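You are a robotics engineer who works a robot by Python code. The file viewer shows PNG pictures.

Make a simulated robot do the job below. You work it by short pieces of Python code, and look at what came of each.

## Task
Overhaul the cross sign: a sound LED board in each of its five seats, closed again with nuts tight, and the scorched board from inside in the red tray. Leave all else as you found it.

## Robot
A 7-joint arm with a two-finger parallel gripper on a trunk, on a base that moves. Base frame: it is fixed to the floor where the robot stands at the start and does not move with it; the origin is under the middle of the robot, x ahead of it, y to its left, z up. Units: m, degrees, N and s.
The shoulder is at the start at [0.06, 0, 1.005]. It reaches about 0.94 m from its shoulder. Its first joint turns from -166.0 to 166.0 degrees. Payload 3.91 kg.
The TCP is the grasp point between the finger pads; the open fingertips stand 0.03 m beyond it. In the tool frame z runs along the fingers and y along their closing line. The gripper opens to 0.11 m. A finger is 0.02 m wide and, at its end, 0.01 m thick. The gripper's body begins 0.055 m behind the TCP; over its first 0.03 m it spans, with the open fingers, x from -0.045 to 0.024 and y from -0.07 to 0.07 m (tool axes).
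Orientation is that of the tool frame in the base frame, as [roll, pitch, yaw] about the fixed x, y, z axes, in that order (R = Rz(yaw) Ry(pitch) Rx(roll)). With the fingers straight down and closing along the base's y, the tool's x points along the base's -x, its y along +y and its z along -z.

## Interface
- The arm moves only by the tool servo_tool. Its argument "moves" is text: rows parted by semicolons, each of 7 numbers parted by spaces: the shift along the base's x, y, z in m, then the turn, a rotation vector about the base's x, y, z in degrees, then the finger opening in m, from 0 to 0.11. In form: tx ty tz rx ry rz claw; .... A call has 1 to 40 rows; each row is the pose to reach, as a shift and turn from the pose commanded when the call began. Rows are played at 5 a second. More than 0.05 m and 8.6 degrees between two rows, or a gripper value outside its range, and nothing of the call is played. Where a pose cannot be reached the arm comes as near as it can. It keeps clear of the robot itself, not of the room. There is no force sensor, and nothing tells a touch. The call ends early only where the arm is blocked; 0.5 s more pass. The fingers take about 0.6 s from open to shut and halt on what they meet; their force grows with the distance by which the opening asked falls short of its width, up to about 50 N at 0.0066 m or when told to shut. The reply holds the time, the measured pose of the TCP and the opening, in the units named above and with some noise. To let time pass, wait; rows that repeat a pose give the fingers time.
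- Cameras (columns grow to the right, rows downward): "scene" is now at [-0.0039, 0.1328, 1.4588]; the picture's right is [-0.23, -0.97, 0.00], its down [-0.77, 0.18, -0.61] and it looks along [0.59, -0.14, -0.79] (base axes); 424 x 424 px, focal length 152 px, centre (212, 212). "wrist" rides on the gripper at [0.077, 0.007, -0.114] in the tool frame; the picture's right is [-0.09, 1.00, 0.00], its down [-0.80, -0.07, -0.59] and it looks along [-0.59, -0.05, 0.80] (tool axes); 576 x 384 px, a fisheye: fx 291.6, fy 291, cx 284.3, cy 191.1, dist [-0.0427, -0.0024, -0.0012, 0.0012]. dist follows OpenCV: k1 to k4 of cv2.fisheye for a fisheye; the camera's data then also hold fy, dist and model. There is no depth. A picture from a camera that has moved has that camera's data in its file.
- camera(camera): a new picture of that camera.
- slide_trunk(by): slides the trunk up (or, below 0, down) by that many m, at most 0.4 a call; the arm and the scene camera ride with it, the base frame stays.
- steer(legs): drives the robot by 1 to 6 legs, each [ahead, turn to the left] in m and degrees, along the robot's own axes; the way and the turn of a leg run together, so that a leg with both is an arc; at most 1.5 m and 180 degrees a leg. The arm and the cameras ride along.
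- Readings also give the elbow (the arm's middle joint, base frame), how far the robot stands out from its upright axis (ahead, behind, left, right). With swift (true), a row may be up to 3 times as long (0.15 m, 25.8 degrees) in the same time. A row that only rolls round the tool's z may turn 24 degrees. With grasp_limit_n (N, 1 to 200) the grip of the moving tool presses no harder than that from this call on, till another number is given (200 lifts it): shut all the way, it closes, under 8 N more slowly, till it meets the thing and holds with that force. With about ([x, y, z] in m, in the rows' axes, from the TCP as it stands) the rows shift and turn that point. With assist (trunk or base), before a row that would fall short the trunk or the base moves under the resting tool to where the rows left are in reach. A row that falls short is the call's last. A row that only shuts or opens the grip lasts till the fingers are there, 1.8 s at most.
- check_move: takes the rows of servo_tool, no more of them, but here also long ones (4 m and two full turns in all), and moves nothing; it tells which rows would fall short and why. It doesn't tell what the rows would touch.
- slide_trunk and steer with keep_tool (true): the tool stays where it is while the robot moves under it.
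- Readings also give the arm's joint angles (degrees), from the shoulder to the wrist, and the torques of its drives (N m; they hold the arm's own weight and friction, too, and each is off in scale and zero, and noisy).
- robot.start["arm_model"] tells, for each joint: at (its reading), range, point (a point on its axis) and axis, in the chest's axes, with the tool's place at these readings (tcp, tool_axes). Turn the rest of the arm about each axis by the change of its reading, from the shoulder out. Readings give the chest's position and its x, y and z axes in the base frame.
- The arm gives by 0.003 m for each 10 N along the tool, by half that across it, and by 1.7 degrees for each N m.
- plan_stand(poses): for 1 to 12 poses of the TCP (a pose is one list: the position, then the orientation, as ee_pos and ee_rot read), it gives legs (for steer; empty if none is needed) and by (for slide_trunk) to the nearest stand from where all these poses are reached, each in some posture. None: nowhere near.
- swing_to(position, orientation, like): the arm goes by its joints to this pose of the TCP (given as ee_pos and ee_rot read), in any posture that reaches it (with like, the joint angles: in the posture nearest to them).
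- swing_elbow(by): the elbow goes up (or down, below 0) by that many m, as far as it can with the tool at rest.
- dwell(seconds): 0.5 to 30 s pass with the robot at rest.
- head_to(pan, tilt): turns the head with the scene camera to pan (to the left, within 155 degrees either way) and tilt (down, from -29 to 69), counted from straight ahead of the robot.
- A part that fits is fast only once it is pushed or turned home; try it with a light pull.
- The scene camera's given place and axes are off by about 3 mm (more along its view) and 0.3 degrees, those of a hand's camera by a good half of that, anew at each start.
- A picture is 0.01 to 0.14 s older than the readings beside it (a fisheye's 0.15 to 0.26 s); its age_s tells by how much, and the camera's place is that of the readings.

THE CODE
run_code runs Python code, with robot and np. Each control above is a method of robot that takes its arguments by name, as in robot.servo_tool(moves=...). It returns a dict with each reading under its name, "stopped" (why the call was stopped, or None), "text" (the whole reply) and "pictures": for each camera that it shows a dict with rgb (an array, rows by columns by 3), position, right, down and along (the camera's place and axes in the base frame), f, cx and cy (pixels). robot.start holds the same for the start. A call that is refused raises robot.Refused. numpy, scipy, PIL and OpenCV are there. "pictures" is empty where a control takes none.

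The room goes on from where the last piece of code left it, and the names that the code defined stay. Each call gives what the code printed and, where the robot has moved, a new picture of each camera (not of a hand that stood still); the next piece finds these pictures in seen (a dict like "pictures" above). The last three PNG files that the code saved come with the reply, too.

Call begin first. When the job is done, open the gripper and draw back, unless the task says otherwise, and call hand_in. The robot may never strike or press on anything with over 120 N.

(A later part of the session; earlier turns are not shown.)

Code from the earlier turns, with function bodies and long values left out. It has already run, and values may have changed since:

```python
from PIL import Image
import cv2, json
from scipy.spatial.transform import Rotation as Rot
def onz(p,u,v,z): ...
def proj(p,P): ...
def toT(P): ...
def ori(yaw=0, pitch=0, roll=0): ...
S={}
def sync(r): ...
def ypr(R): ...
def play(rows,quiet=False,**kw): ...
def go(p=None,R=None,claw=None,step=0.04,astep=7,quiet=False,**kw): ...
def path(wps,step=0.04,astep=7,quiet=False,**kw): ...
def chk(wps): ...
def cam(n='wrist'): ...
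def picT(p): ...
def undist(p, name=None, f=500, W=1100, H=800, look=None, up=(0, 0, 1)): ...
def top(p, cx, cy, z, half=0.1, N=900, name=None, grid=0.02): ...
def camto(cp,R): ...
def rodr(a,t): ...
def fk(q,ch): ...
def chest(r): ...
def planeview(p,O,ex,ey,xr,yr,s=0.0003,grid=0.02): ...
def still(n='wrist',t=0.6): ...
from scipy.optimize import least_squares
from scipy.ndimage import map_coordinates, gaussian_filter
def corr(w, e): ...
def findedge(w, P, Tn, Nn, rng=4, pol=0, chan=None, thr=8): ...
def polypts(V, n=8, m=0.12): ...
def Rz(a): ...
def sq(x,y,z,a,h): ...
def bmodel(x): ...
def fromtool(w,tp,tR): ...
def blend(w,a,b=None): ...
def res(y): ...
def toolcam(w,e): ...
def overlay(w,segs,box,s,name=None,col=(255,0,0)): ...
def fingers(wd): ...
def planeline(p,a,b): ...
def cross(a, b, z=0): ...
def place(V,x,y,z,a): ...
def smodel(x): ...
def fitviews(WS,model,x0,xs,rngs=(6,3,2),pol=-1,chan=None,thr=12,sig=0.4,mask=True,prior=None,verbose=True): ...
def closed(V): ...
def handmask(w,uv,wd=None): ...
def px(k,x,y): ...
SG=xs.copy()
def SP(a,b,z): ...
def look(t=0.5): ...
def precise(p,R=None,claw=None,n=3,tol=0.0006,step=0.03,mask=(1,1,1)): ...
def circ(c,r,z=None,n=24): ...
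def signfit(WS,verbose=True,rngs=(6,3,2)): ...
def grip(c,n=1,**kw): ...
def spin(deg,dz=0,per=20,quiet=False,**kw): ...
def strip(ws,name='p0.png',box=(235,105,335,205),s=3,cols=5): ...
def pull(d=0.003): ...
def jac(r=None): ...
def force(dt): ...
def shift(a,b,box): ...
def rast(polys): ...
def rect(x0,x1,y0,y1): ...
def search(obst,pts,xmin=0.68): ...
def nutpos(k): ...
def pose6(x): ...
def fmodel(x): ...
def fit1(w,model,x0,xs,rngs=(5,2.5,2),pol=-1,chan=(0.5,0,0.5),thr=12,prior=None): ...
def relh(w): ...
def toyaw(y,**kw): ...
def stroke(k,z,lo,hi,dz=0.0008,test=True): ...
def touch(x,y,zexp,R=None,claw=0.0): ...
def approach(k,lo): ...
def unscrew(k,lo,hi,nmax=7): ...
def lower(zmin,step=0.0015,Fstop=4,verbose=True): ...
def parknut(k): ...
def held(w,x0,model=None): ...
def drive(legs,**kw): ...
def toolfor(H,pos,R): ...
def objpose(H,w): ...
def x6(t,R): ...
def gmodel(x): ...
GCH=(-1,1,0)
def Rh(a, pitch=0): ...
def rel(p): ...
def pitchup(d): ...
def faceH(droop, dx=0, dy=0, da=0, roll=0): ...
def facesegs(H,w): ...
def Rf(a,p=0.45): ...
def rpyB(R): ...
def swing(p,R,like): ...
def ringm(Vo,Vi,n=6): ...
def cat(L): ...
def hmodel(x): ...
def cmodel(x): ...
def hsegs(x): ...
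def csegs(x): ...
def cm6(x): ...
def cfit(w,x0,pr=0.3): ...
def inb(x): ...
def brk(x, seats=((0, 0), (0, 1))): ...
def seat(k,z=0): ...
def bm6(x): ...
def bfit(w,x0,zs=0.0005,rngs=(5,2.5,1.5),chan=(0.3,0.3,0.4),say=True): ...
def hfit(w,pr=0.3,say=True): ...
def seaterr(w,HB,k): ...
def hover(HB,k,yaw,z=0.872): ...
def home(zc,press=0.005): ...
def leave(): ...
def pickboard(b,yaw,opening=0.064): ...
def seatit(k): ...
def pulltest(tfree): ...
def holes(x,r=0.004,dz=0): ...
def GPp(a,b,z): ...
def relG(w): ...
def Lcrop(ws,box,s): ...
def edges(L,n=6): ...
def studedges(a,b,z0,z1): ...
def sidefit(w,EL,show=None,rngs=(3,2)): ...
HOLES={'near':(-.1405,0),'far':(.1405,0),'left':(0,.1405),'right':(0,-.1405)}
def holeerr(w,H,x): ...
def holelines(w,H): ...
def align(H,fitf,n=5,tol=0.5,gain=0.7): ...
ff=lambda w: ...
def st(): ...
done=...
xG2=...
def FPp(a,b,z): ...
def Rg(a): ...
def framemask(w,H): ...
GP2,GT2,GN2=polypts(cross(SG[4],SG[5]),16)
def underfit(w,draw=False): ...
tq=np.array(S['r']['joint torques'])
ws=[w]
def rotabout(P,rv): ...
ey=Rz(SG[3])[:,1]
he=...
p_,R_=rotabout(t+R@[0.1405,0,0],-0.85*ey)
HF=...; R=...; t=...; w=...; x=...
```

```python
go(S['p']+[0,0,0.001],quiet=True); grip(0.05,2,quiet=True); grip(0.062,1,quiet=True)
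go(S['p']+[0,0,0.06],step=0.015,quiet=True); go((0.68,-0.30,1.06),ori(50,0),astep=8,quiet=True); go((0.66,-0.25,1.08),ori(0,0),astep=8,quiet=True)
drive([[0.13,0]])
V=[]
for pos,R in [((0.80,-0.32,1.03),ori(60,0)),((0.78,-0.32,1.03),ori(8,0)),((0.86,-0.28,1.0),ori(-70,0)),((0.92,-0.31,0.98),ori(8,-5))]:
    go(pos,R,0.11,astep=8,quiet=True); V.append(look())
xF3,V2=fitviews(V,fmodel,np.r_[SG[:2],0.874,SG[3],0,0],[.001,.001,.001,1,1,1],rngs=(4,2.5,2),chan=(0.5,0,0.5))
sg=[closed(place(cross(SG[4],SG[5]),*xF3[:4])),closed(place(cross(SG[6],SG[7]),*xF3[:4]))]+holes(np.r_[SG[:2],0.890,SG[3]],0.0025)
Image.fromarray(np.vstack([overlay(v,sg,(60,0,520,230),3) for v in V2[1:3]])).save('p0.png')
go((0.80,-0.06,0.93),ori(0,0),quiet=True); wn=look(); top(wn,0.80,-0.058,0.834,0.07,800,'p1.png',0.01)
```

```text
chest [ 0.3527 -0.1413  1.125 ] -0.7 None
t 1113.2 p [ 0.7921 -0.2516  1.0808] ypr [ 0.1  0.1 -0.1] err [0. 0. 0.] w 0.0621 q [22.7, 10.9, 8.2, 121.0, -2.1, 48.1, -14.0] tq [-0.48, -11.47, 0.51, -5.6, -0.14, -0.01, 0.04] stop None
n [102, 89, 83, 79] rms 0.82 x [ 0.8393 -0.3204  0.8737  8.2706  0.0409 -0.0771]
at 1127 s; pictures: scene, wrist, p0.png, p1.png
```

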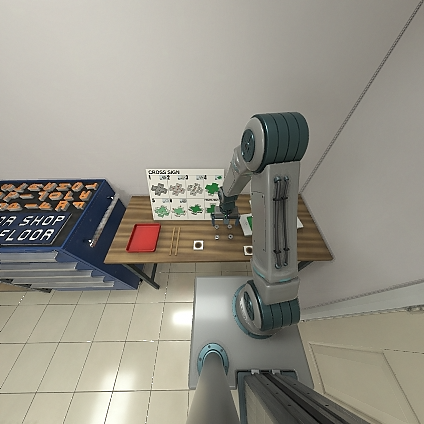

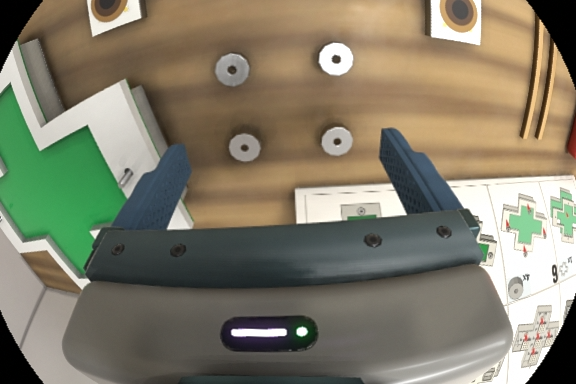

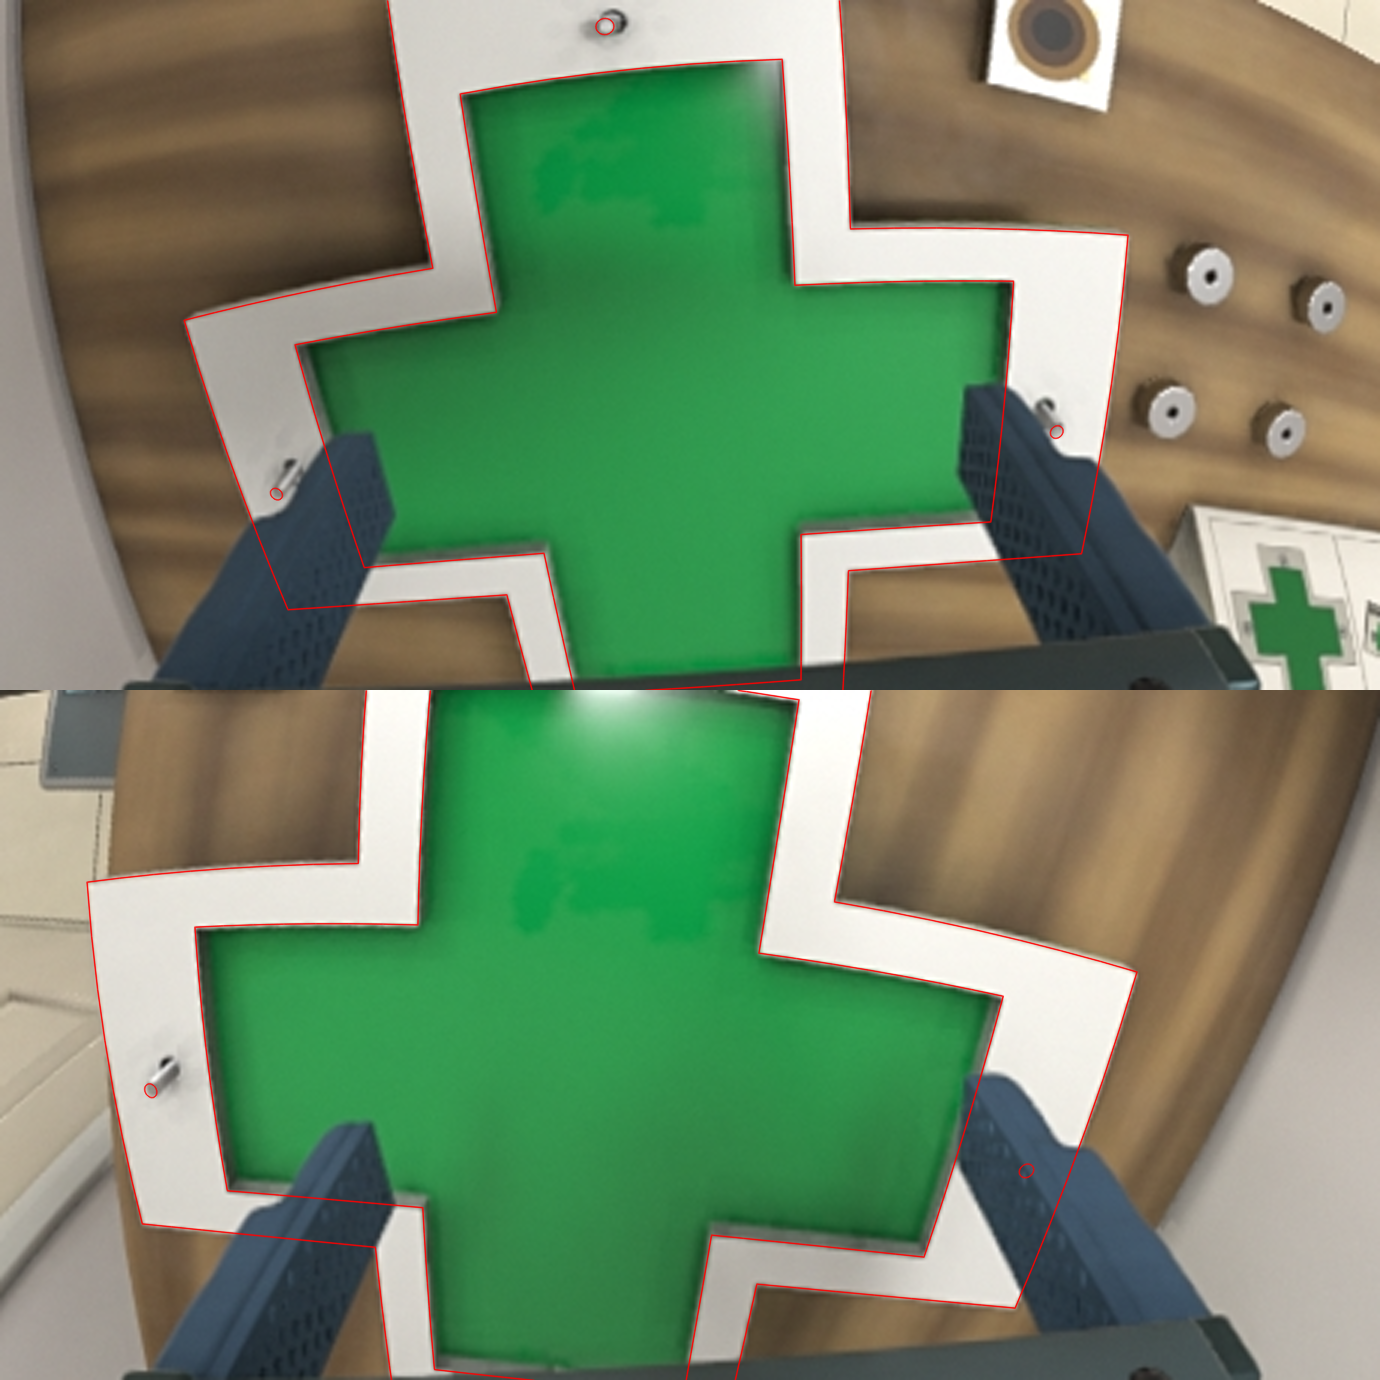

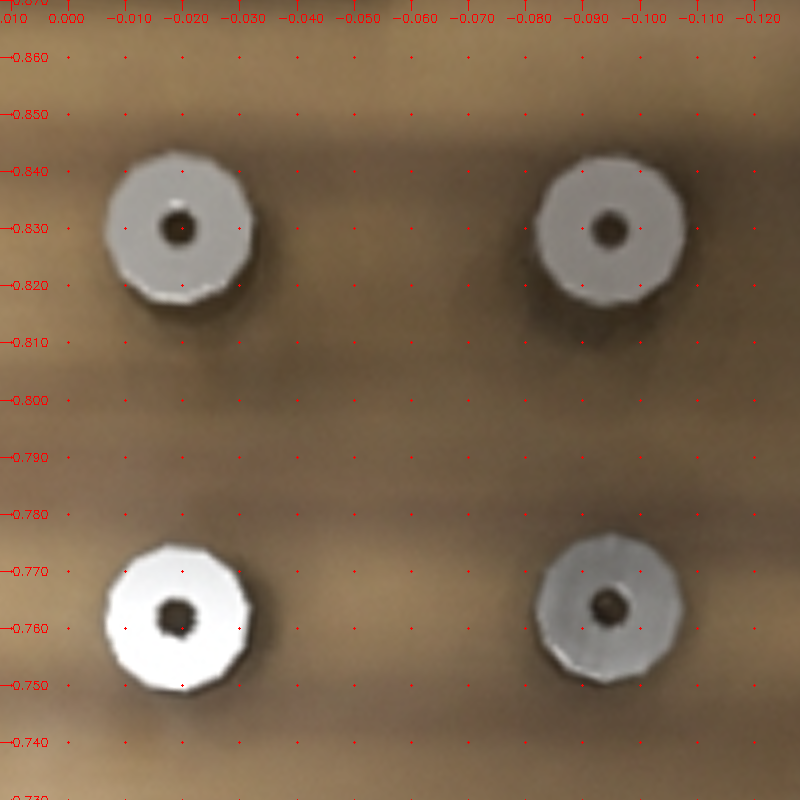

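```python
go((0.74,-0.25,0.97),ori(40,0),0.062,astep=8,quiet=True)
go(SP(-0.1462,0,0.96),ori(SG[3]+90,0),astep=8,quiet=True)
w=precise(SP(-0.1462,0,0.8972),n=2,step=0.015); x=held(w,xF3)
grip(0.05,1,quiet=True); grip(0.0,2,quiet=True)
for i in range(4):
    w=look(); x=held(w,x); d=SG[:2]-x[:2]; da=SG[3]-x[3]; print('  to go',(d*1000).round(1),round(da,2))
    if np.abs(d).max()<0.0006 and abs(da)<0.2: break
    arm=w['tp']-x[:3]
    go(S['p']+0.7*(np.r_[d,0]+Rz(da)@arm-arm),Rz(0.7*da)@S['R'],quiet=True)
grip(0.05,2,quiet=True); grip(0.062,1,quiet=True)
go(S['p']+[0,0,0.06],step=0.015,quiet=True)
V=[]
for pos,R in [((0.80,-0.32,1.03),ori(60,0)),((0.78,-0.32,1.03),ori(8,0)),((0.86,-0.28,1.0),ori(-70,0)),((0.92,-0.31,0.98),ori(8,-5))]:
    go(pos,R,0.11,astep=8,quiet=True); V.append(look())
xF3,V2=fitviews(V,fmodel,np.r_[SG[:2],0.874,SG[3],0,0],[.001,.001,.001,1,1,1],rngs=(4,2.5,2),chan=(0.5,0,0.5))
L=[]
for v in V2:
    row=[]
    for k in HOLES:
        P=nutpos(k)+[0,0,0.885]; u,vv=proj(v,P).round().astype(int)
        if 15<u<560 and 15<vv<225: row.append(overlay(v,[circ(nutpos(k),0.0025,0.890)],(u-15,vv-15,u+15,vv+15),9))
        else: row.append(np.zeros((270,270,3),np.uint8))
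    L.append(np.hstack(row))
Image.fromarray(np.vstack(L)).save('p0.png')
```

```text
at [ 0.697  -0.3427  0.8985] err [ 0.6 -0.3  1.3] ypr [98.4  0.   0.1] q [51.8, 32.2, 19.7, 135.0, -36.4, 17.8, -98.9] w 0.0618
pose [ 0.8396 -0.3208  0.8736  8.4218  0.125  -0.025 ] n 53 rms 0.18 in tool [-0.0008 -0.1443  0.0247]
pose [ 0.8415 -0.3207  0.8743  8.4246  0.1377  0.0826] n 47 rms 0.17 in tool [-0.0009 -0.1462  0.024 ]
  to go [-0.5 -0.6] -0.09
pose [ 0.8417 -0.3201  0.8744  8.376   0.178   0.1082] n 47 rms 0.17 in tool [-0.0009 -0.1462  0.024 ]
  to go [-0.7 -1.2] -0.05
pose [ 0.8417 -0.3201  0.8743  8.3616  0.1833  0.1207] n 47 rms 0.18 in tool [-0.0009 -0.1462  0.024 ]
  to go [-0.7 -1.2] -0.03
pose [ 0.8395 -0.3216  0.8738  8.4056  0.1471  0.066 ] n 47 rms 0.17 in tool [-0.0009 -0.1462  0.0239]
  to go [1.5 0.3] -0.08
n [100, 88, 84, 80] rms 0.84 x [ 0.8393 -0.3206  0.8737  8.2384  0.0017 -0.0934]
at 1152 s; pictures: scene, wrist, p0.png
```

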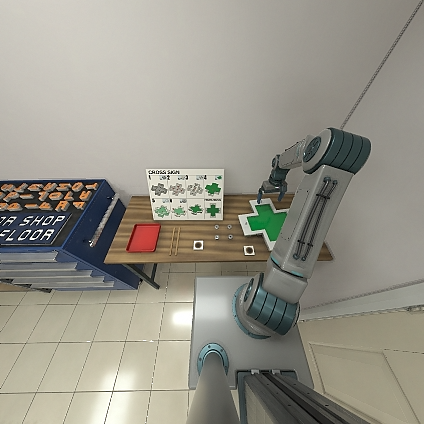

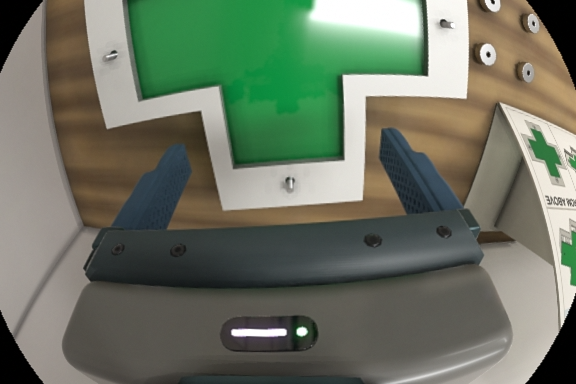

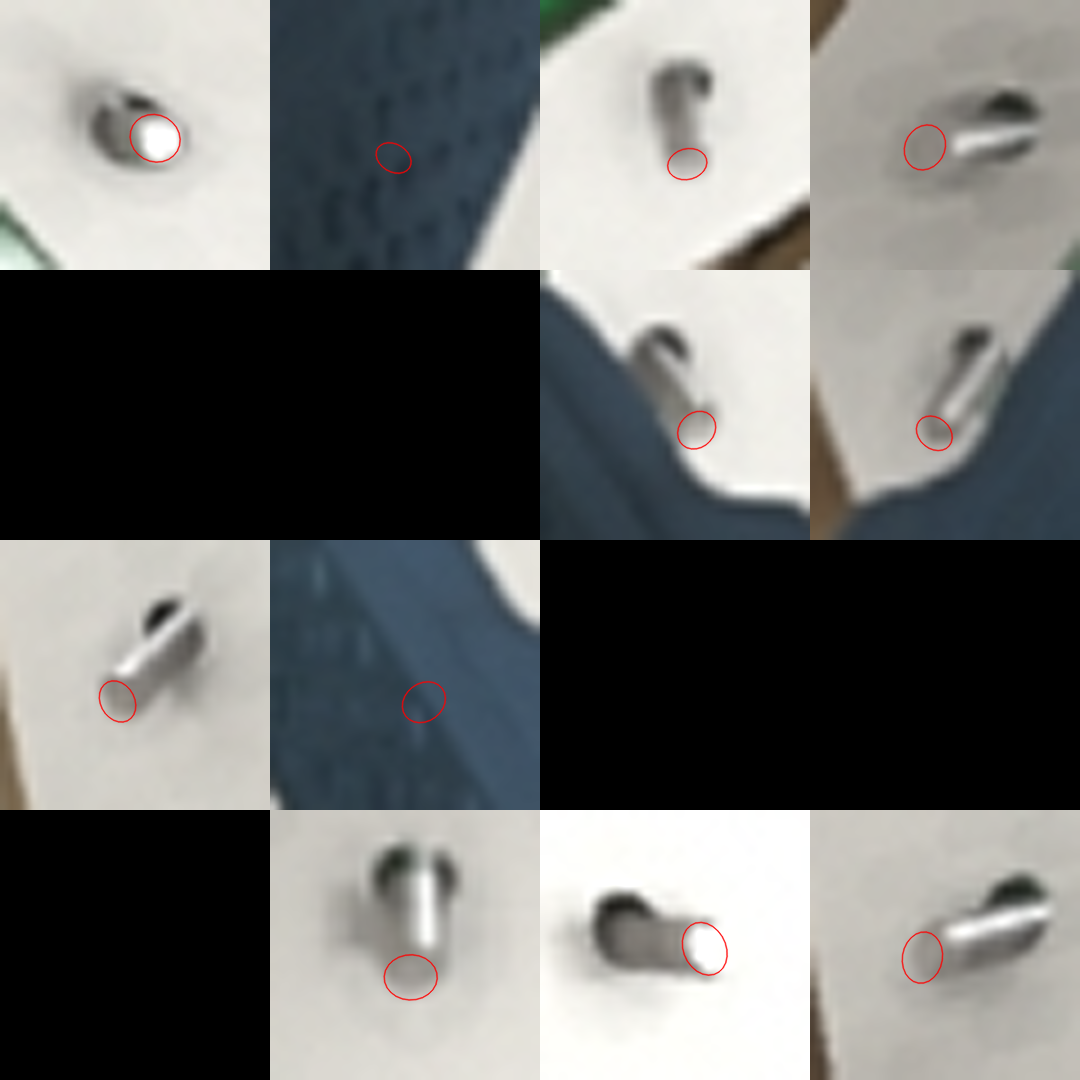

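```python
go((0.76,-0.32,0.98),ori(40,0),0.062,astep=8,quiet=True)
go(SP(-0.1462,0,0.96),ori(SG[3]+90,0),astep=8,quiet=True)
go(SP(-0.1462,0,0.8972),step=0.015,quiet=True)
for i in range(4):
    w=look(); x=held(w,xF3); ty=(w['tR'].T@(x[:3]-w['tp']))[1]; e=-0.1447-ty
    if abs(e)<0.0004: break
    go(S['p']+0.7*e*Rz(SG[3])[:,0],quiet=True)
grip(0.05,1,quiet=True); grip(0.0,2,quiet=True); w=look(); x=held(w,x); wc=w
grip(0.05,2,quiet=True); grip(0.062,1,quiet=True); w=look(); x=held(w,x)
go(S['p']+[0,0,0.06],step=0.015,quiet=True)
V=[]
for pos,R in [((0.80,-0.32,1.03),ori(60,0)),((0.78,-0.32,1.03),ori(8,0)),((0.86,-0.28,1.0),ori(-70,0)),((0.92,-0.31,0.98),ori(8,-5))]:
    go(pos,R,0.11,astep=8,quiet=True); V.append(look())
xF3,V2=fitviews(V,fmodel,np.r_[SG[:2],0.874,SG[3],0,0],[.001,.001,.001,1,1,1],rngs=(4,2.5,2),chan=(0.5,0,0.5))
def studsheet(V2):
    L=[]
    for v in V2:
        row=[]
        for k in HOLES:
            P=nutpos(k)+[0,0,0.885]; u,vv=proj(v,P).round().astype(int)
            if 15<u<560 and 15<vv<225: row.append(overlay(v,[circ(nutpos(k),0.0025,0.890)],(u-15,vv-15,u+15,vv+15),9))
            else: row.append(np.zeros((270,270,3),np.uint8))
        L.append(np.hstack(row))
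    Image.fromarray(np.vstack(L)).save('p0.png')
studsheet(V2)
```

```text
pose [ 0.8401 -0.3214  0.8741  8.2917  0.0455 -0.0905] n 54 rms 0.17 in tool [ 0.0025 -0.148   0.0243]
pose [ 0.8397 -0.3214  0.8738  8.3051  0.0529 -0.0674] n 52 rms 0.19 in tool [ 0.0019 -0.1448  0.0244]
pose [ 0.8417 -0.3212  0.8741  8.2866  0.1752 -0.0034] n 46 rms 0.17 in tool [ 0.0018 -0.1462  0.0238]
pose [ 0.8416 -0.3209  0.8738  8.4543  0.1358  0.0322] n 52 rms 0.16 in tool [ 0.0015 -0.1461  0.0237]
n [100, 89, 83, 79] rms 0.79 x [ 0.8405 -0.3205  0.8737  8.3208  0.0456 -0.1004]
at 1174 s; pictures: scene, wrist, p0.png
```

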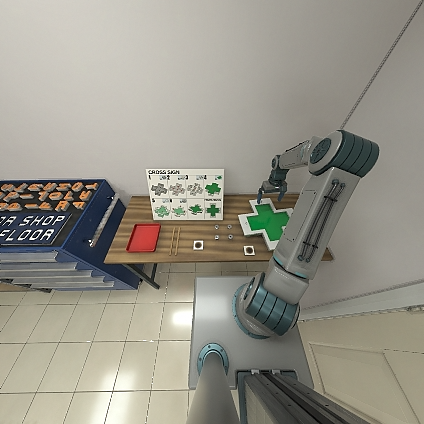

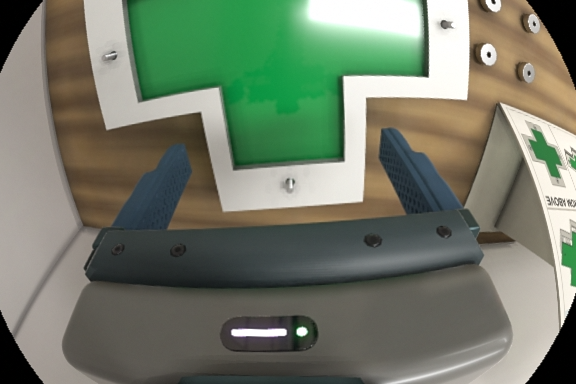

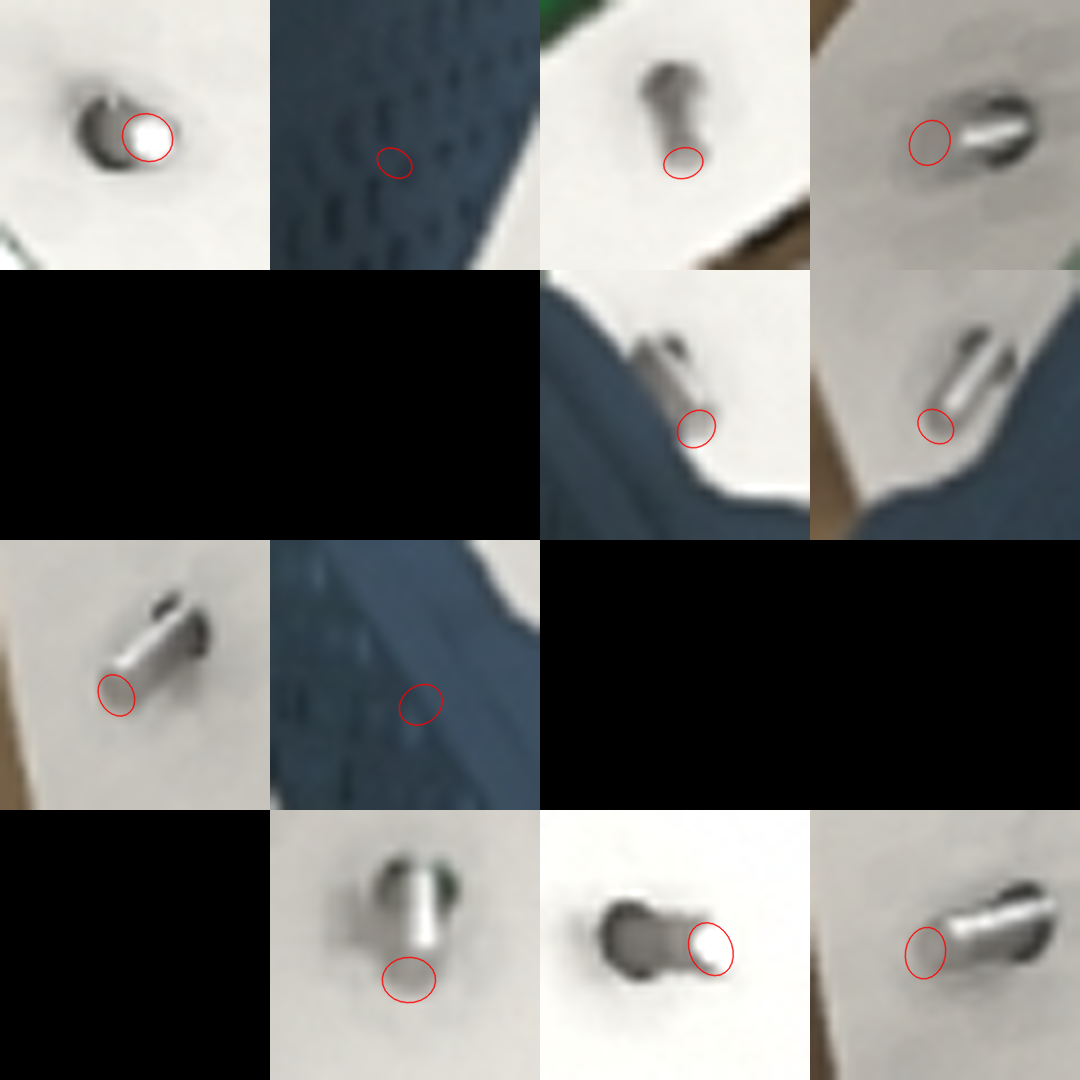

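```python
SG[0],SG[1],SG[3]=0.8405,-0.3205,8.32; STO=np.array([0.0003,-0.0004,0])
NP={'near':(0.7635,-0.0946),'left':(0.8298,-0.0948),'far':(0.830,-0.0193),'right':(0.7618,-0.019)}
tt=np.linspace(0,2*np.pi,24,endpoint=False); RN=np.c_[np.cos(tt),np.sin(tt),0*tt]; TN=np.c_[-np.sin(tt),np.cos(tt),0*tt]
def nutfit(w,c0,say=True):
    # centre of the nut's bore at known height
    u,v=proj(w,c0).round().astype(int); g=gaussian_filter(w['rgb'].astype(float).mean(2),2.0)[v-7:v+8,u-7:u+8]
    k=np.unravel_index(g.argmin(),g.shape); c1=onz(w,u-7+k[1],v-7+k[0],c0[2])
    m=lambda x:(np.r_[x[:2],c0[2]]+x[2]*RN,TN,RN)
    x=np.r_[c1[:2],0.0033]
    for rng in(3,2):
        uv,n,ok=findedge(w,*m(x),rng=rng,pol=1,thr=5)
        x=least_squares(lambda x:np.r_[((proj(w,m(x)[0])-uv)*n).sum(1)[ok]/0.4,(x[2]-0.0033)/0.0002],x,loss='soft_l1',x_scale=0.001).x
    c=np.r_[x[:2],c0[2]]
    if say: print('nut',c,'r %.1f'%(x[2]*1000),'n',ok.sum(),'in tool',(w['tR'].T@(c-w['tp'])*1000).round(1))
    return c
def picknut(k):
    x,y=NP[k]
    go([*S['p'][:2],max(S['p'][2],0.96)],quiet=True)
    if 'yaw' in S and abs(S['yaw'])>100: toyaw(0)
    go((x-0.02,y,0.96),ori(0,0),0.04,astep=8,quiet=True); S['yaw']=0
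    go((x,y,0.872),step=0.025,quiet=True); w=look(); c=nutfit(w,np.r_[x,y,0.834])
    go(S['p']+np.r_[c[:2],0.852]-w['tp'],step=0.006,quiet=True); w=look(); c=nutfit(w,c)
    grip(0.0,2,quiet=True); w=look(); zt=w['tp'][2]-0.834; c=nutfit(w,c); w0=w
    go(S['p']+[0,0,0.03],step=0.01,quiet=True); go([*S['p'][:2],0.96],quiet=True); print('width',w['wd'],'zt',zt)
    return w['tR'].T@(c-w['tp']),w0
def studat(w,k):
    x,n,e=fit1(w,fmodel,np.r_[SG[:4],0,0],[.001,.001,.001,1,1,1],prior=lambda x:np.r_[x[4:]/0.1,(x[2]-SG[2])/0.0007])
    return x[:3]+Rz(x[3])@[*HOLES[k],0]+STO,x
def overstud(k,hn,yaw):
    go(nutpos(k)+[0,0,0.96],ori(0,0),step=0.03,quiet=True); toyaw(yaw,per=12)
    go(nutpos(k)+[0,0,0.9265],ori(yaw,0),step=0.012,quiet=True)
    for i in range(6):
        w=look(); c=nutfit(w,w['tp']+w['tR']@hn); s_,x=studat(w,k); d=(s_-c)[:2]; print('  to stud mm',(d*1000).round(1),'frame',((x[:3]-SG[:3])*1000).round(1))
        if np.hypot(*d)<0.0006 or i==5: break
        go(S['p']+np.r_[0.7*d,0],quiet=True)
    return w
hn,w0=picknut('near'); w=overstud('near',hn,80)
strip([w0,w],s=6,cols=2)
```

```text
nut [ 0.7649 -0.0953  0.834 ] r 3.2 n 24 in tool [-2.  -2.3 39.5]
nut [ 0.7643 -0.0952  0.834 ] r 3.2 n 24 in tool [ 0.5  0.1 16.8]
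nut [ 0.7643 -0.0953  0.834 ] r 3.2 n 24 in tool [ 0.5 -0.2 16.7]
width 0.0246 zt 0.016684225116371576
nut [ 0.6993 -0.342   0.911 ] r 3.5 n 24 in tool [ 0.7  0.1 16.7]
  to stud mm [ 3.  -1.1] frame [ 0.5 -1.8  0.5]
nut [ 0.701  -0.3423  0.9097] r 3.5 n 24 in tool [ 0.7  0.1 16.7]
  to stud mm [ 1.1 -0.1] frame [ 0.3 -1.  -0.3]
nut [ 0.7025 -0.3414  0.9116] r 3.5 n 24 in tool [ 0.6  0.1 16.7]
  to stud mm [ 0.1 -0. ] frame [ 0.8 -0.2  0.6]
at 1190 s; pictures: scene, wrist, p0.png
```

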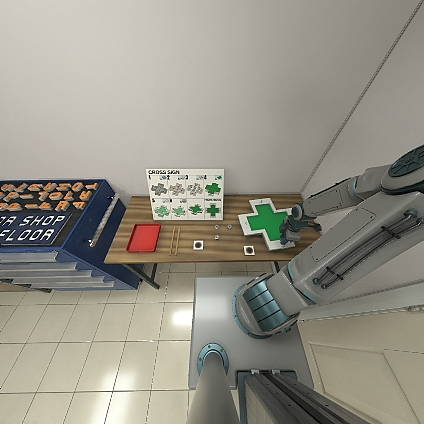

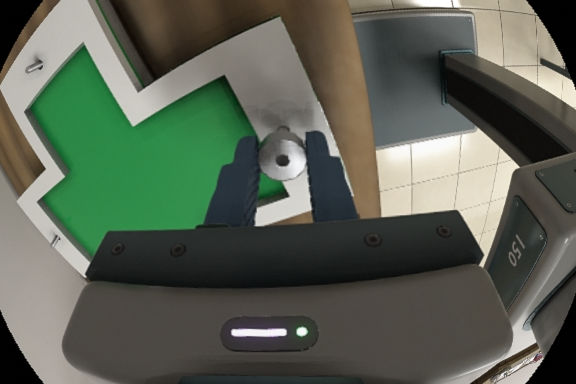

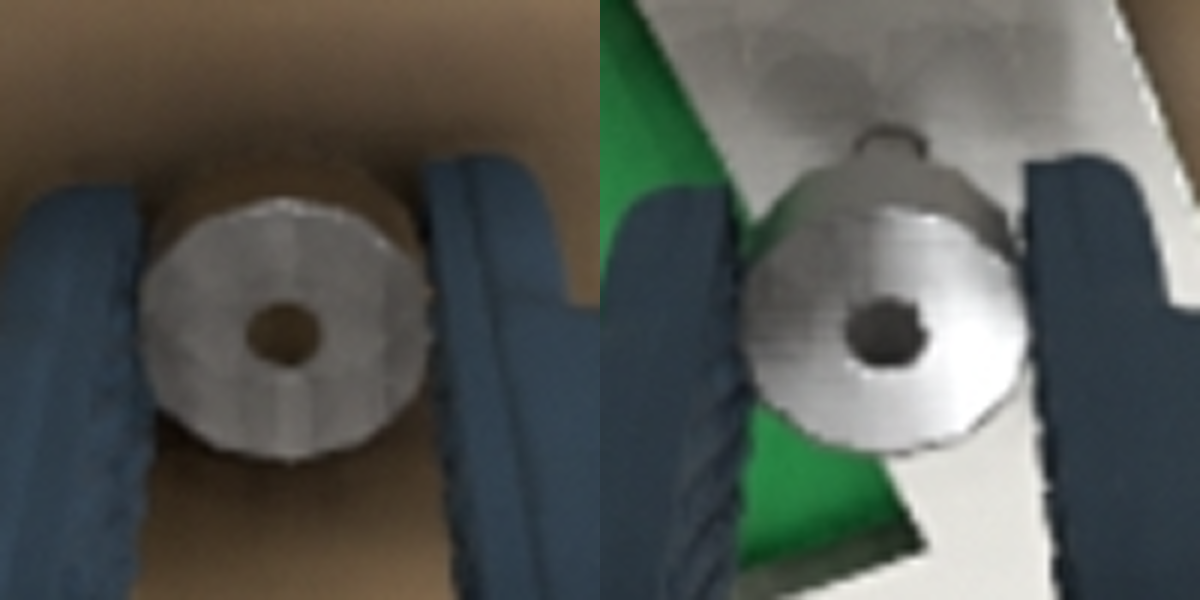

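```python
def onto(k):
    w=look(); t0=np.array(S['r']['joint torques']); ws=[]; out=[]
    for i in range(14):
        go(S['p']-[0,0,0.002],quiet=True); w=look(); F=force(np.array(S['r']['joint torques'])-t0); out.append((round(float(w['tp'][2]),4),round(float(F[2]),1))); ws.append(w)
        if F[2]<-3 or w['tp'][2]<0.9055: break
    h,x=relh(w); print(out,'h %.1f'%(h[2]*1000),'F',F.round(1)); return ws,t0,h
ws,tfree,h=onto('near'); strip(ws[-8:],cols=4)
```

```text
[(0.9248, 0.2), (0.9236, -0.1), (0.9208, 0.1), (0.9176, 0.8), (0.9177, 0.5), (0.9154, 1.2), (0.9134, 1.5), (0.9116, 1.1), (0.9092, 2.8), (0.9092, -2.0), (0.9092, -11.2)] h 34.4 F [  2.6   0.  -11.2]
at 1202 s; pictures: scene, wrist, p0.png
```

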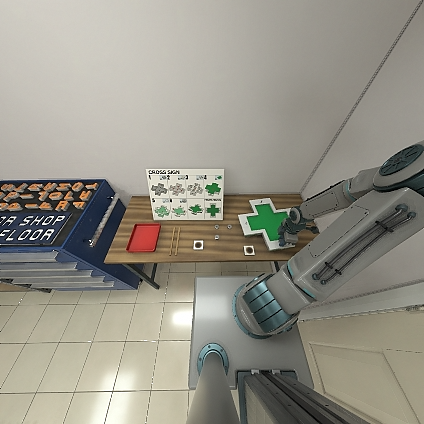

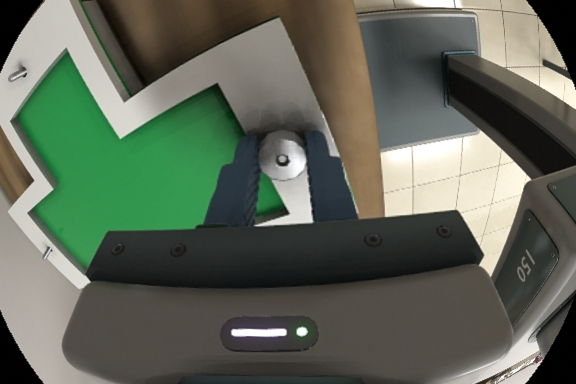

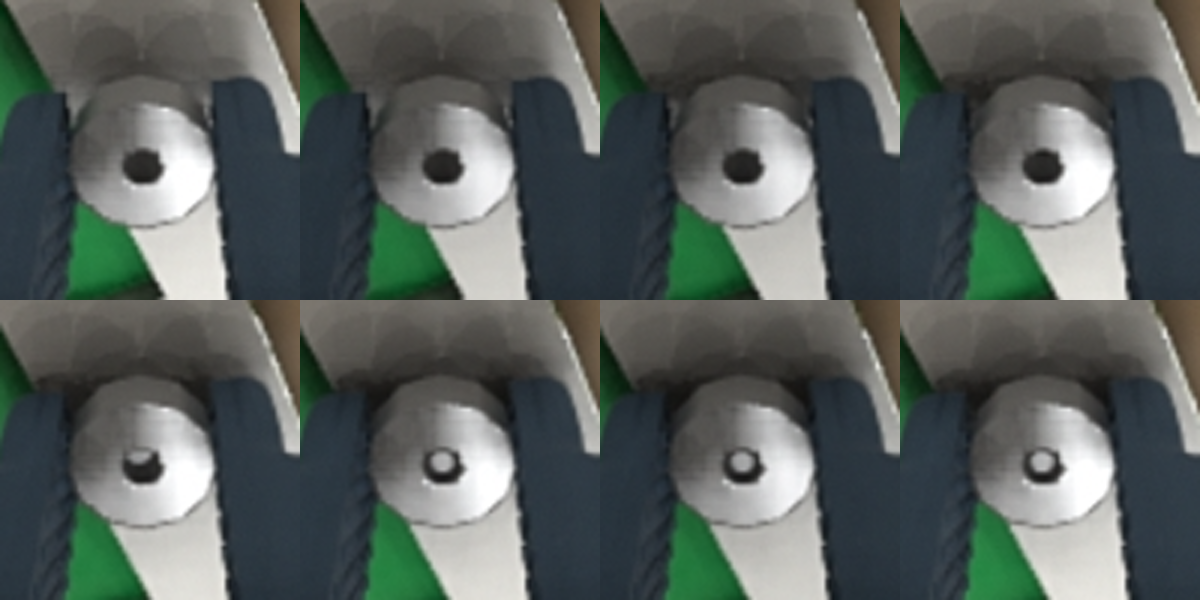

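```python
def firststroke(k,lo):
    w=look(); h0,_=relh(w)
    go([*S['p'][:2],w['tp'][2]-0.0015],quiet=True)
    hi=S['yaw']; spin(lo-hi,-0.0005,per=13,quiet=True); S['yaw']=lo
    wb=look(); hb,x=relh(wb); p0=S['p'].copy(); t7=S['r']['joint torques'][6]
    go([*p0[:2],wb['tp'][2]+0.003],quiet=True); wc=look(); hc,_=relh(wc); go([*p0[:2],wb['tp'][2]],quiet=True)
    caught=hc[2]-hb[2]<0.001
    print(k,'h %.1f -> %.1f pulled %.1f'%(h0[2]*1000,hb[2]*1000,hc[2]*1000),'t7',t7,'caught' if caught else 'NOT CAUGHT'); done[k]=hi-lo
    return caught,[w,wb,wc]
done={}
caught,ws=firststroke('near',-195); strip(ws,s=4,cols=3)
```

```text
near h 34.4 -> 33.8 pulled 33.8 t7 0.04 caught
at 1210 s; pictures: scene, wrist, p0.png
```

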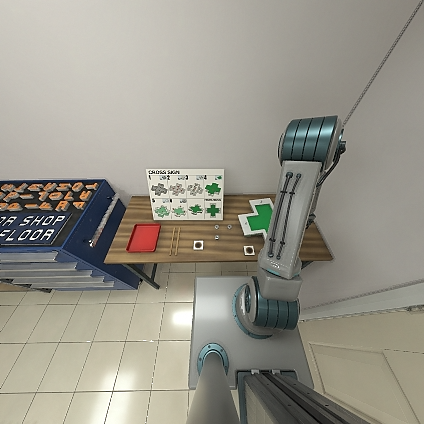

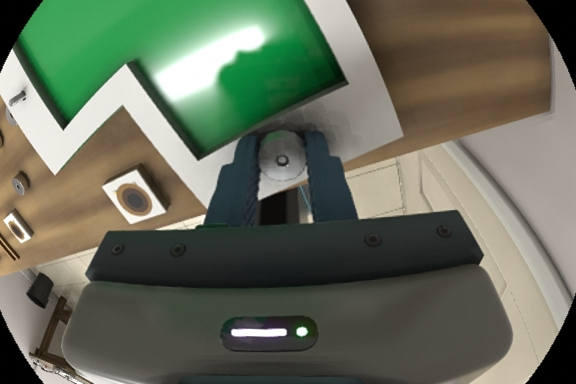

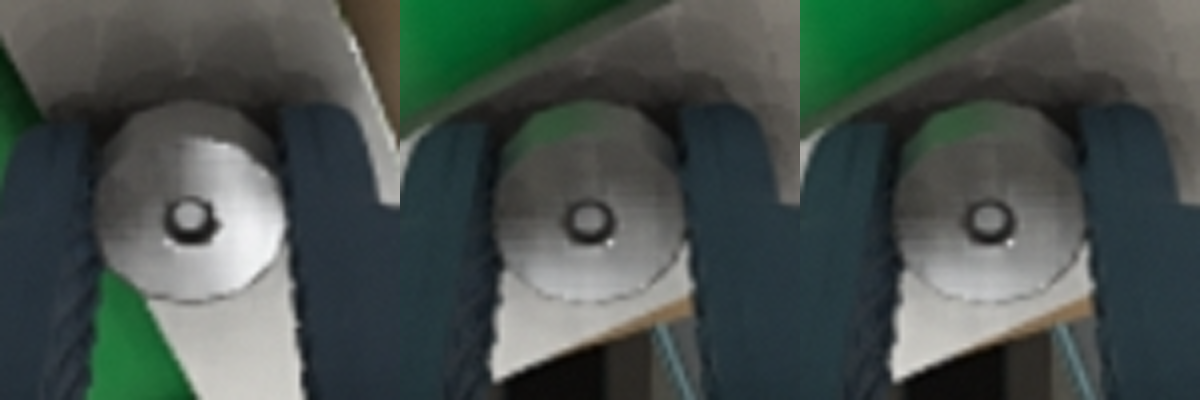

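```python
def regrip(k,hi,z,lim):
    N=nutpos(k)+STO
    grip(0.04,2,quiet=True); toyaw(hi,per=22)
    go(N+[0,0,z],ori(hi,0),quiet=True)
    w=look(); s_,x=studat(w,k); e=np.r_[s_[:2],x[2]+z-SG[2]]-w['tp']
    if 0.0009<np.abs(e).max()<0.005: go(S['p']+0.6*e,quiet=True)
    grip(0.0,2,quiet=True,grasp_limit_n=lim); return x
def rundown(k,lo,hi,lim=15,tstop=0.2,maxdeg=1700,nmax=6):
    for n in range(nmax):
        x=regrip(k,hi,0.9062+max(0,0.0037-done[k]/360000),lim); T=[]
        while S['yaw']>lo+1 and done[k]<maxdeg:
            d=min(S['yaw']-lo,90 if done[k]<1050 else 30)
            spin(-d,-d/360000,per=15,quiet=True); S['yaw']-=d; done[k]+=d; t7=S['r']['joint torques'][6]; T.append(t7)
            if abs(t7)>tstop: break
        w=look(); h,x=relh(w)
        print(k,done[k],'t7',T,'h %.1f'%(h[2]*1000),'w',w['wd'],'sign',((x[:3]-SG[:3])*1000).round(1),round(x[3]-SG[3],2))
        if abs(T[-1])>tstop or done[k]>=maxdeg: return w
    return w
w=rundown('near',-195,75)
strip([w],s=6)
```

```text
near 545 t7 [0.04, 0.01, 0.02] h 34.9 w 0.0252 sign [ 0.7  0.6 -0.3] -0.09
near 815 t7 [0.02, -0.02, 0.04] h 34.2 w 0.0252 sign [ 1.3 -0.6 -0.3] -0.26
near 1085 t7 [-0.01, 0.03, 0.01] h 33.9 w 0.0251 sign [0.8 0.1 0.8] -0.14
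near 1355 t7 [0.05, -0.05, 0.01, 0.01, 0.02, 0.07, 0.01, 0.01, -0.02] h 32.6 w 0.0252 sign [ 0.9 -0.2  0.6] -0.18
near 1505 t7 [0.01, 0.06, 0.04, 0.14, 0.24] h 32.3 w 0.0237 sign [ 0.6  0.2 -0.1] -0.23
at 1275 s; pictures: scene, wrist, p0.png
```

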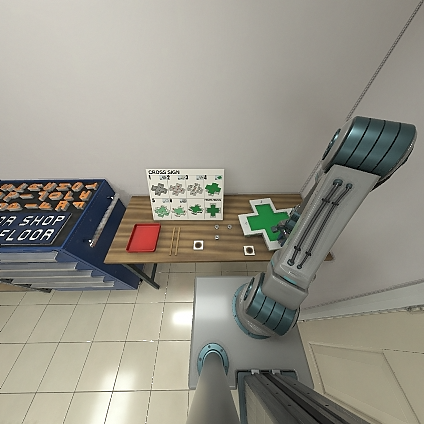

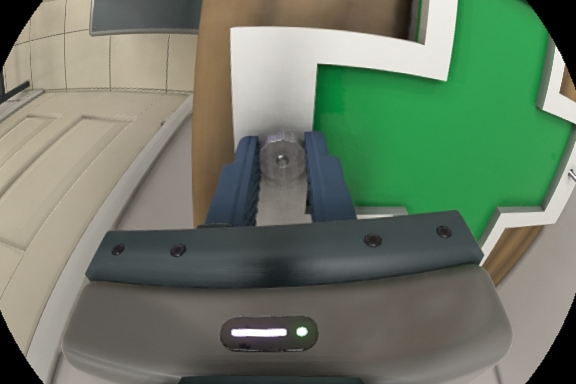

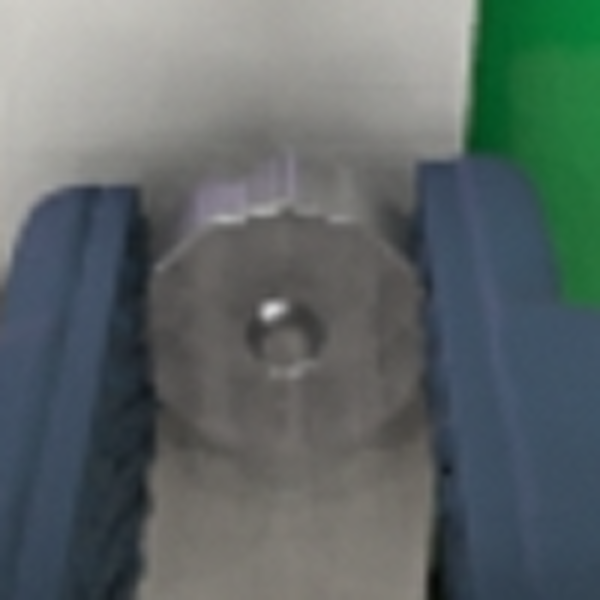

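```python
def t7avg(n=2):
    return float(np.mean([robot.dwell(seconds=0.5)['joint torques'][6] for i in range(n)]))
grip(0.0,2,quiet=True,grasp_limit_n=40); w=look(); ws=[w]; print('t7 %.2f'%t7avg(),w['wd'],ypr(w['tR'])[0])
for i in range(6):
    spin(-3,quiet=True); S['yaw']-=3; t=t7avg(); w=look(); ws.append(w); h,x=relh(w)
    print('yaw cmd',S['yaw'],'is %.1f'%ypr(w['tR'])[0],'t7 %.2f'%t,'w',w['wd'],'sign %.2f'%(x[3]-SG[3]))
    if t>0.42: break
strip(ws,s=4,cols=4)
```

```text
t7 0.11 0.0231 -75.0908333700472
yaw cmd -78 is -78.1 t7 0.10 w 0.0231 sign -0.22
yaw cmd -81 is -81.2 t7 0.10 w 0.0231 sign -0.26
yaw cmd -84 is -84.1 t7 0.10 w 0.0231 sign -0.24
yaw cmd -87 is -87.2 t7 0.06 w 0.0231 sign -0.26
yaw cmd -90 is -90.1 t7 0.12 w 0.0231 sign -0.24
yaw cmd -93 is -92.9 t7 0.10 w 0.0231 sign -0.19
at 1289 s; pictures: scene, wrist, p0.png
```

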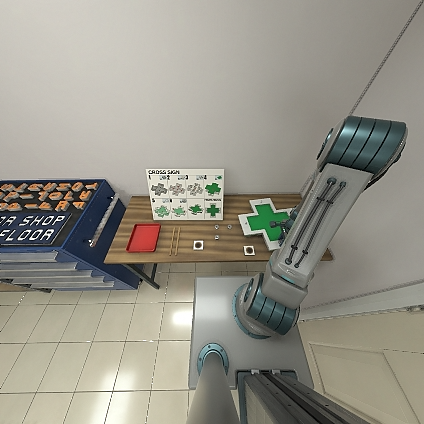

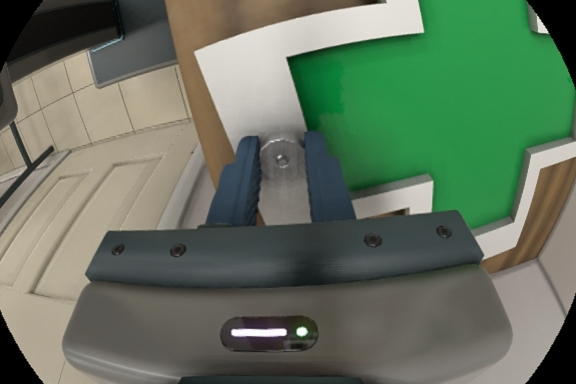

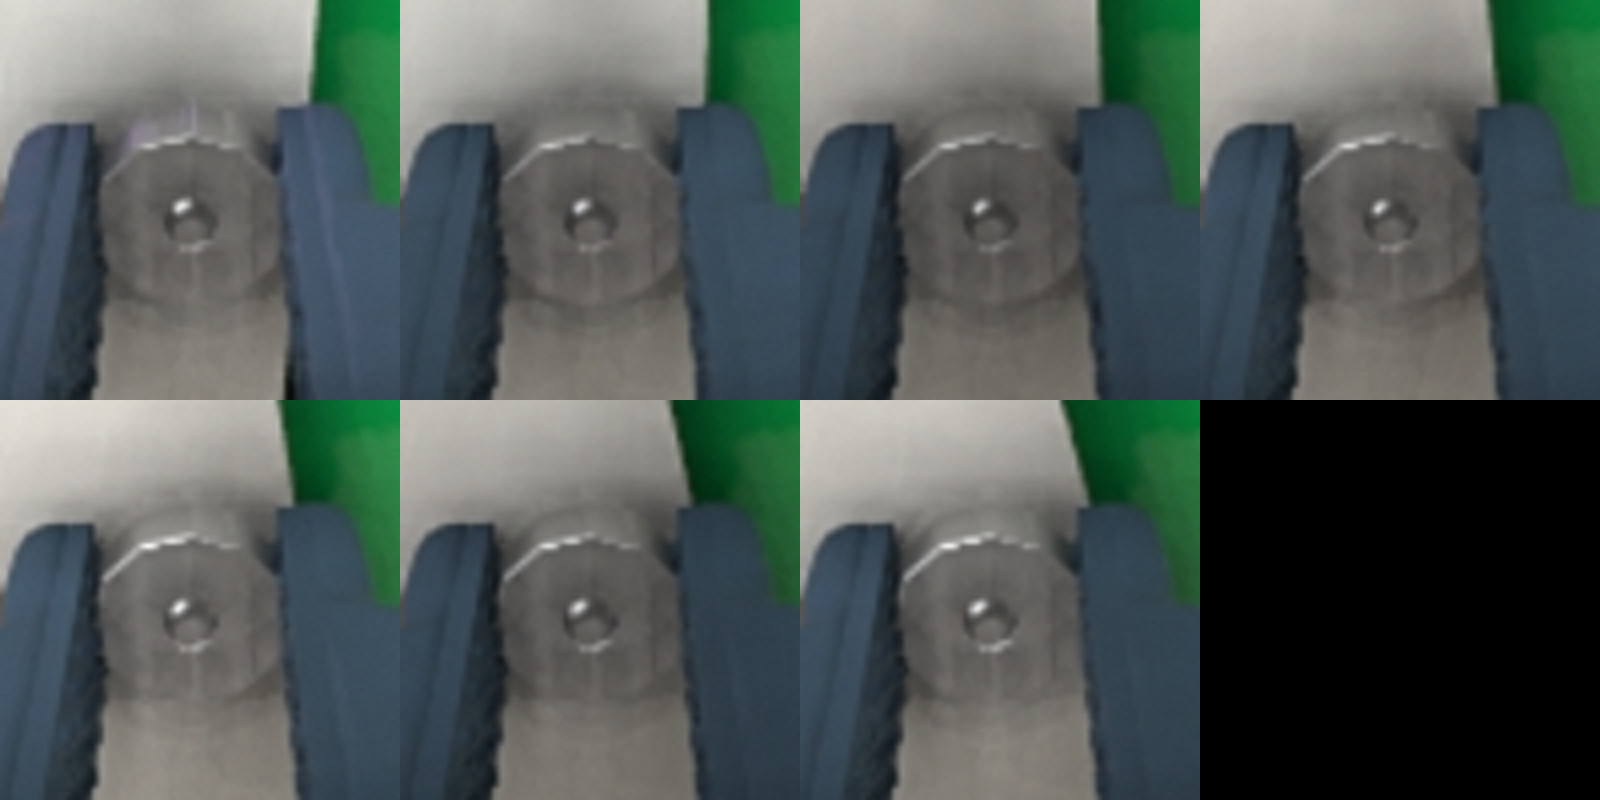

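```python
done['near']+=18; ws=[look()]
for i in range(7):
    spin(-10,per=10,quiet=True); S['yaw']-=10; done['near']+=10; t0_=S['r']['joint torques'][6]; q7=S['r']['joint angles'][6]; t=t7avg(1); w=look(); ws.append(w); h,x=relh(w)
    print(done['near'],'yaw cmd',S['yaw'],'is %.1f'%ypr(w['tR'])[0],'t7 %.2f -> %.2f'%(t0_,t),'w',w['wd'],'h %.2f'%(h[2]*1000),'sign %.2f'%(x[3]-SG[3]))
    if max(t,t0_)>0.35: break
strip(ws,s=4,cols=4)
```

```text
1533 yaw cmd -103 is -103.3 t7 0.22 -> 0.18 w 0.0231 h 32.17 sign -0.15
1543 yaw cmd -113 is -113.1 t7 0.28 -> 0.25 w 0.0231 h 32.29 sign -0.19
1553 yaw cmd -123 is -122.9 t7 0.30 -> 0.10 w 0.0231 h 32.20 sign -0.23
1563 yaw cmd -133 is -132.9 t7 0.28 -> 0.21 w 0.0231 h 32.21 sign -0.10
1573 yaw cmd -143 is -143.0 t7 0.37 -> 0.22 w 0.0231 h 32.15 sign -0.16
at 1298 s; pictures: scene, wrist, p0.png
```

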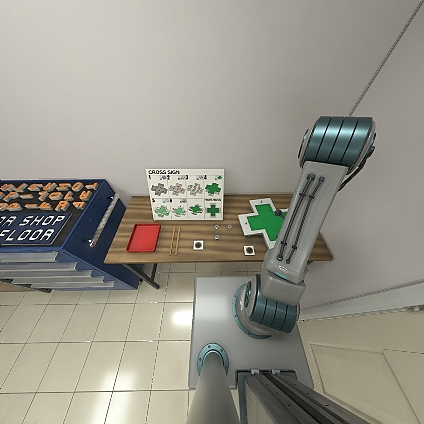

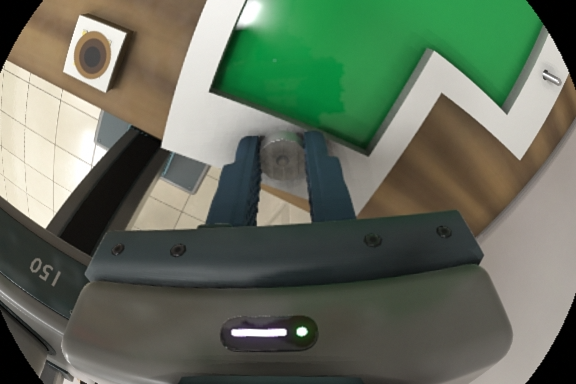

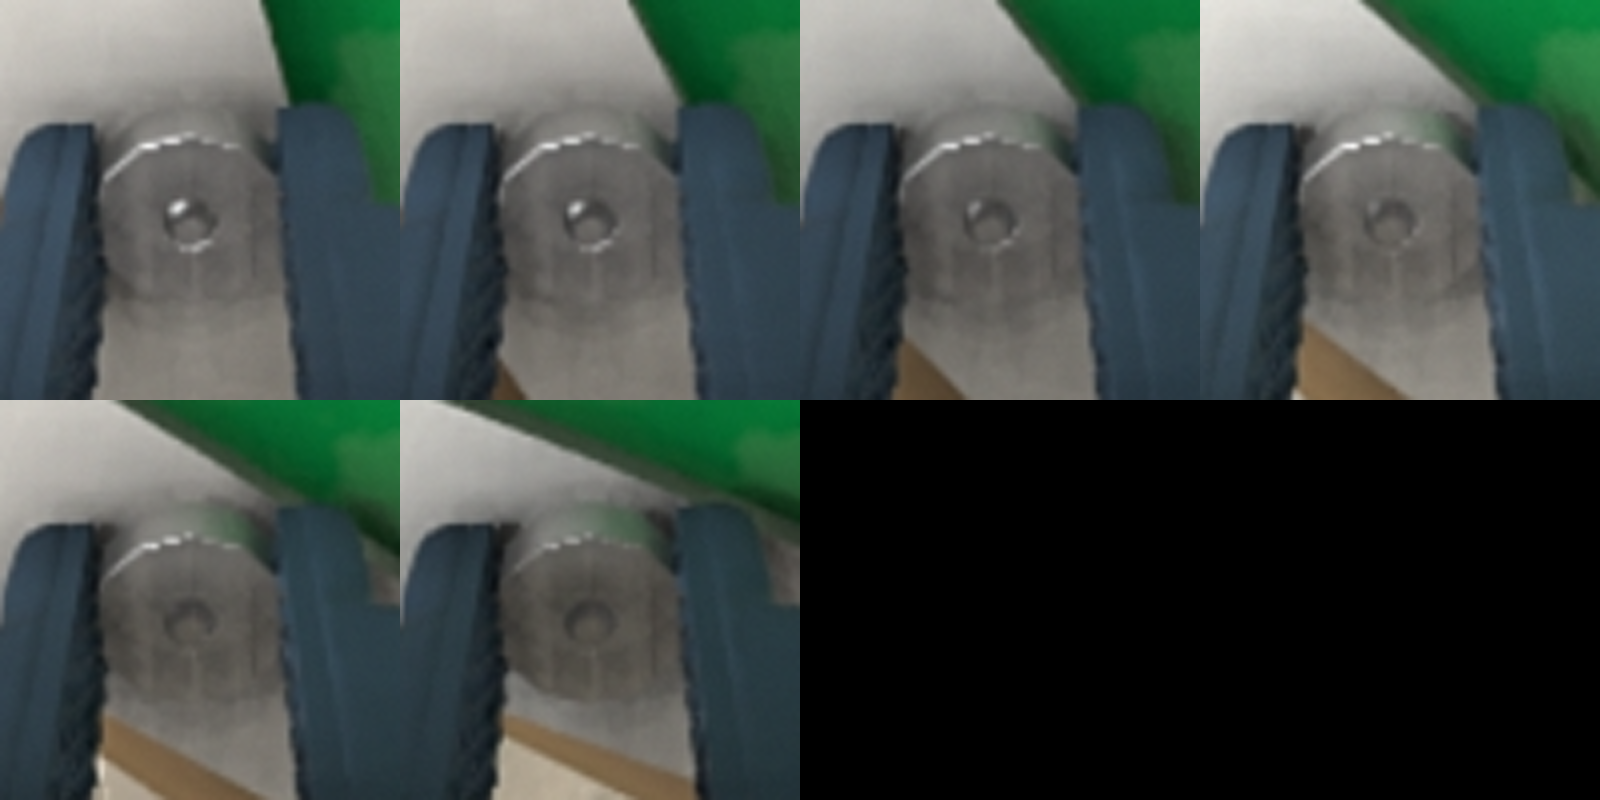

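```python
T=[]
for k in range(3):
    go(None,Rz(15)@S['R'],astep=5,quiet=True); S['yaw']+=15; T.append(S['r']['joint torques'][6])
print('loosening now',T,'at first [-0.09,-0.05,-0.06]')
T=[]
for i in range(6):
    spin(-10,per=10,quiet=True); S['yaw']-=10; T.append(S['r']['joint torques'][6])
done['near']+=15
w=look(); h,x=relh(w); print('tightening',T,S['yaw'],w['wd'],'h %.2f'%(h[2]*1000),'sign %.2f'%(x[3]-SG[3]))
strip([ws[-1],w],s=5,cols=2)
```

```text
loosening now [-0.25, -0.25, -0.19] at first [-0.09,-0.05,-0.06]
tightening [0.27, 0.31, 0.32, 0.36, 0.41, 0.35] -158 0.0231 h 32.19 sign -0.25
at 1304 s; pictures: scene, wrist, p0.png
```

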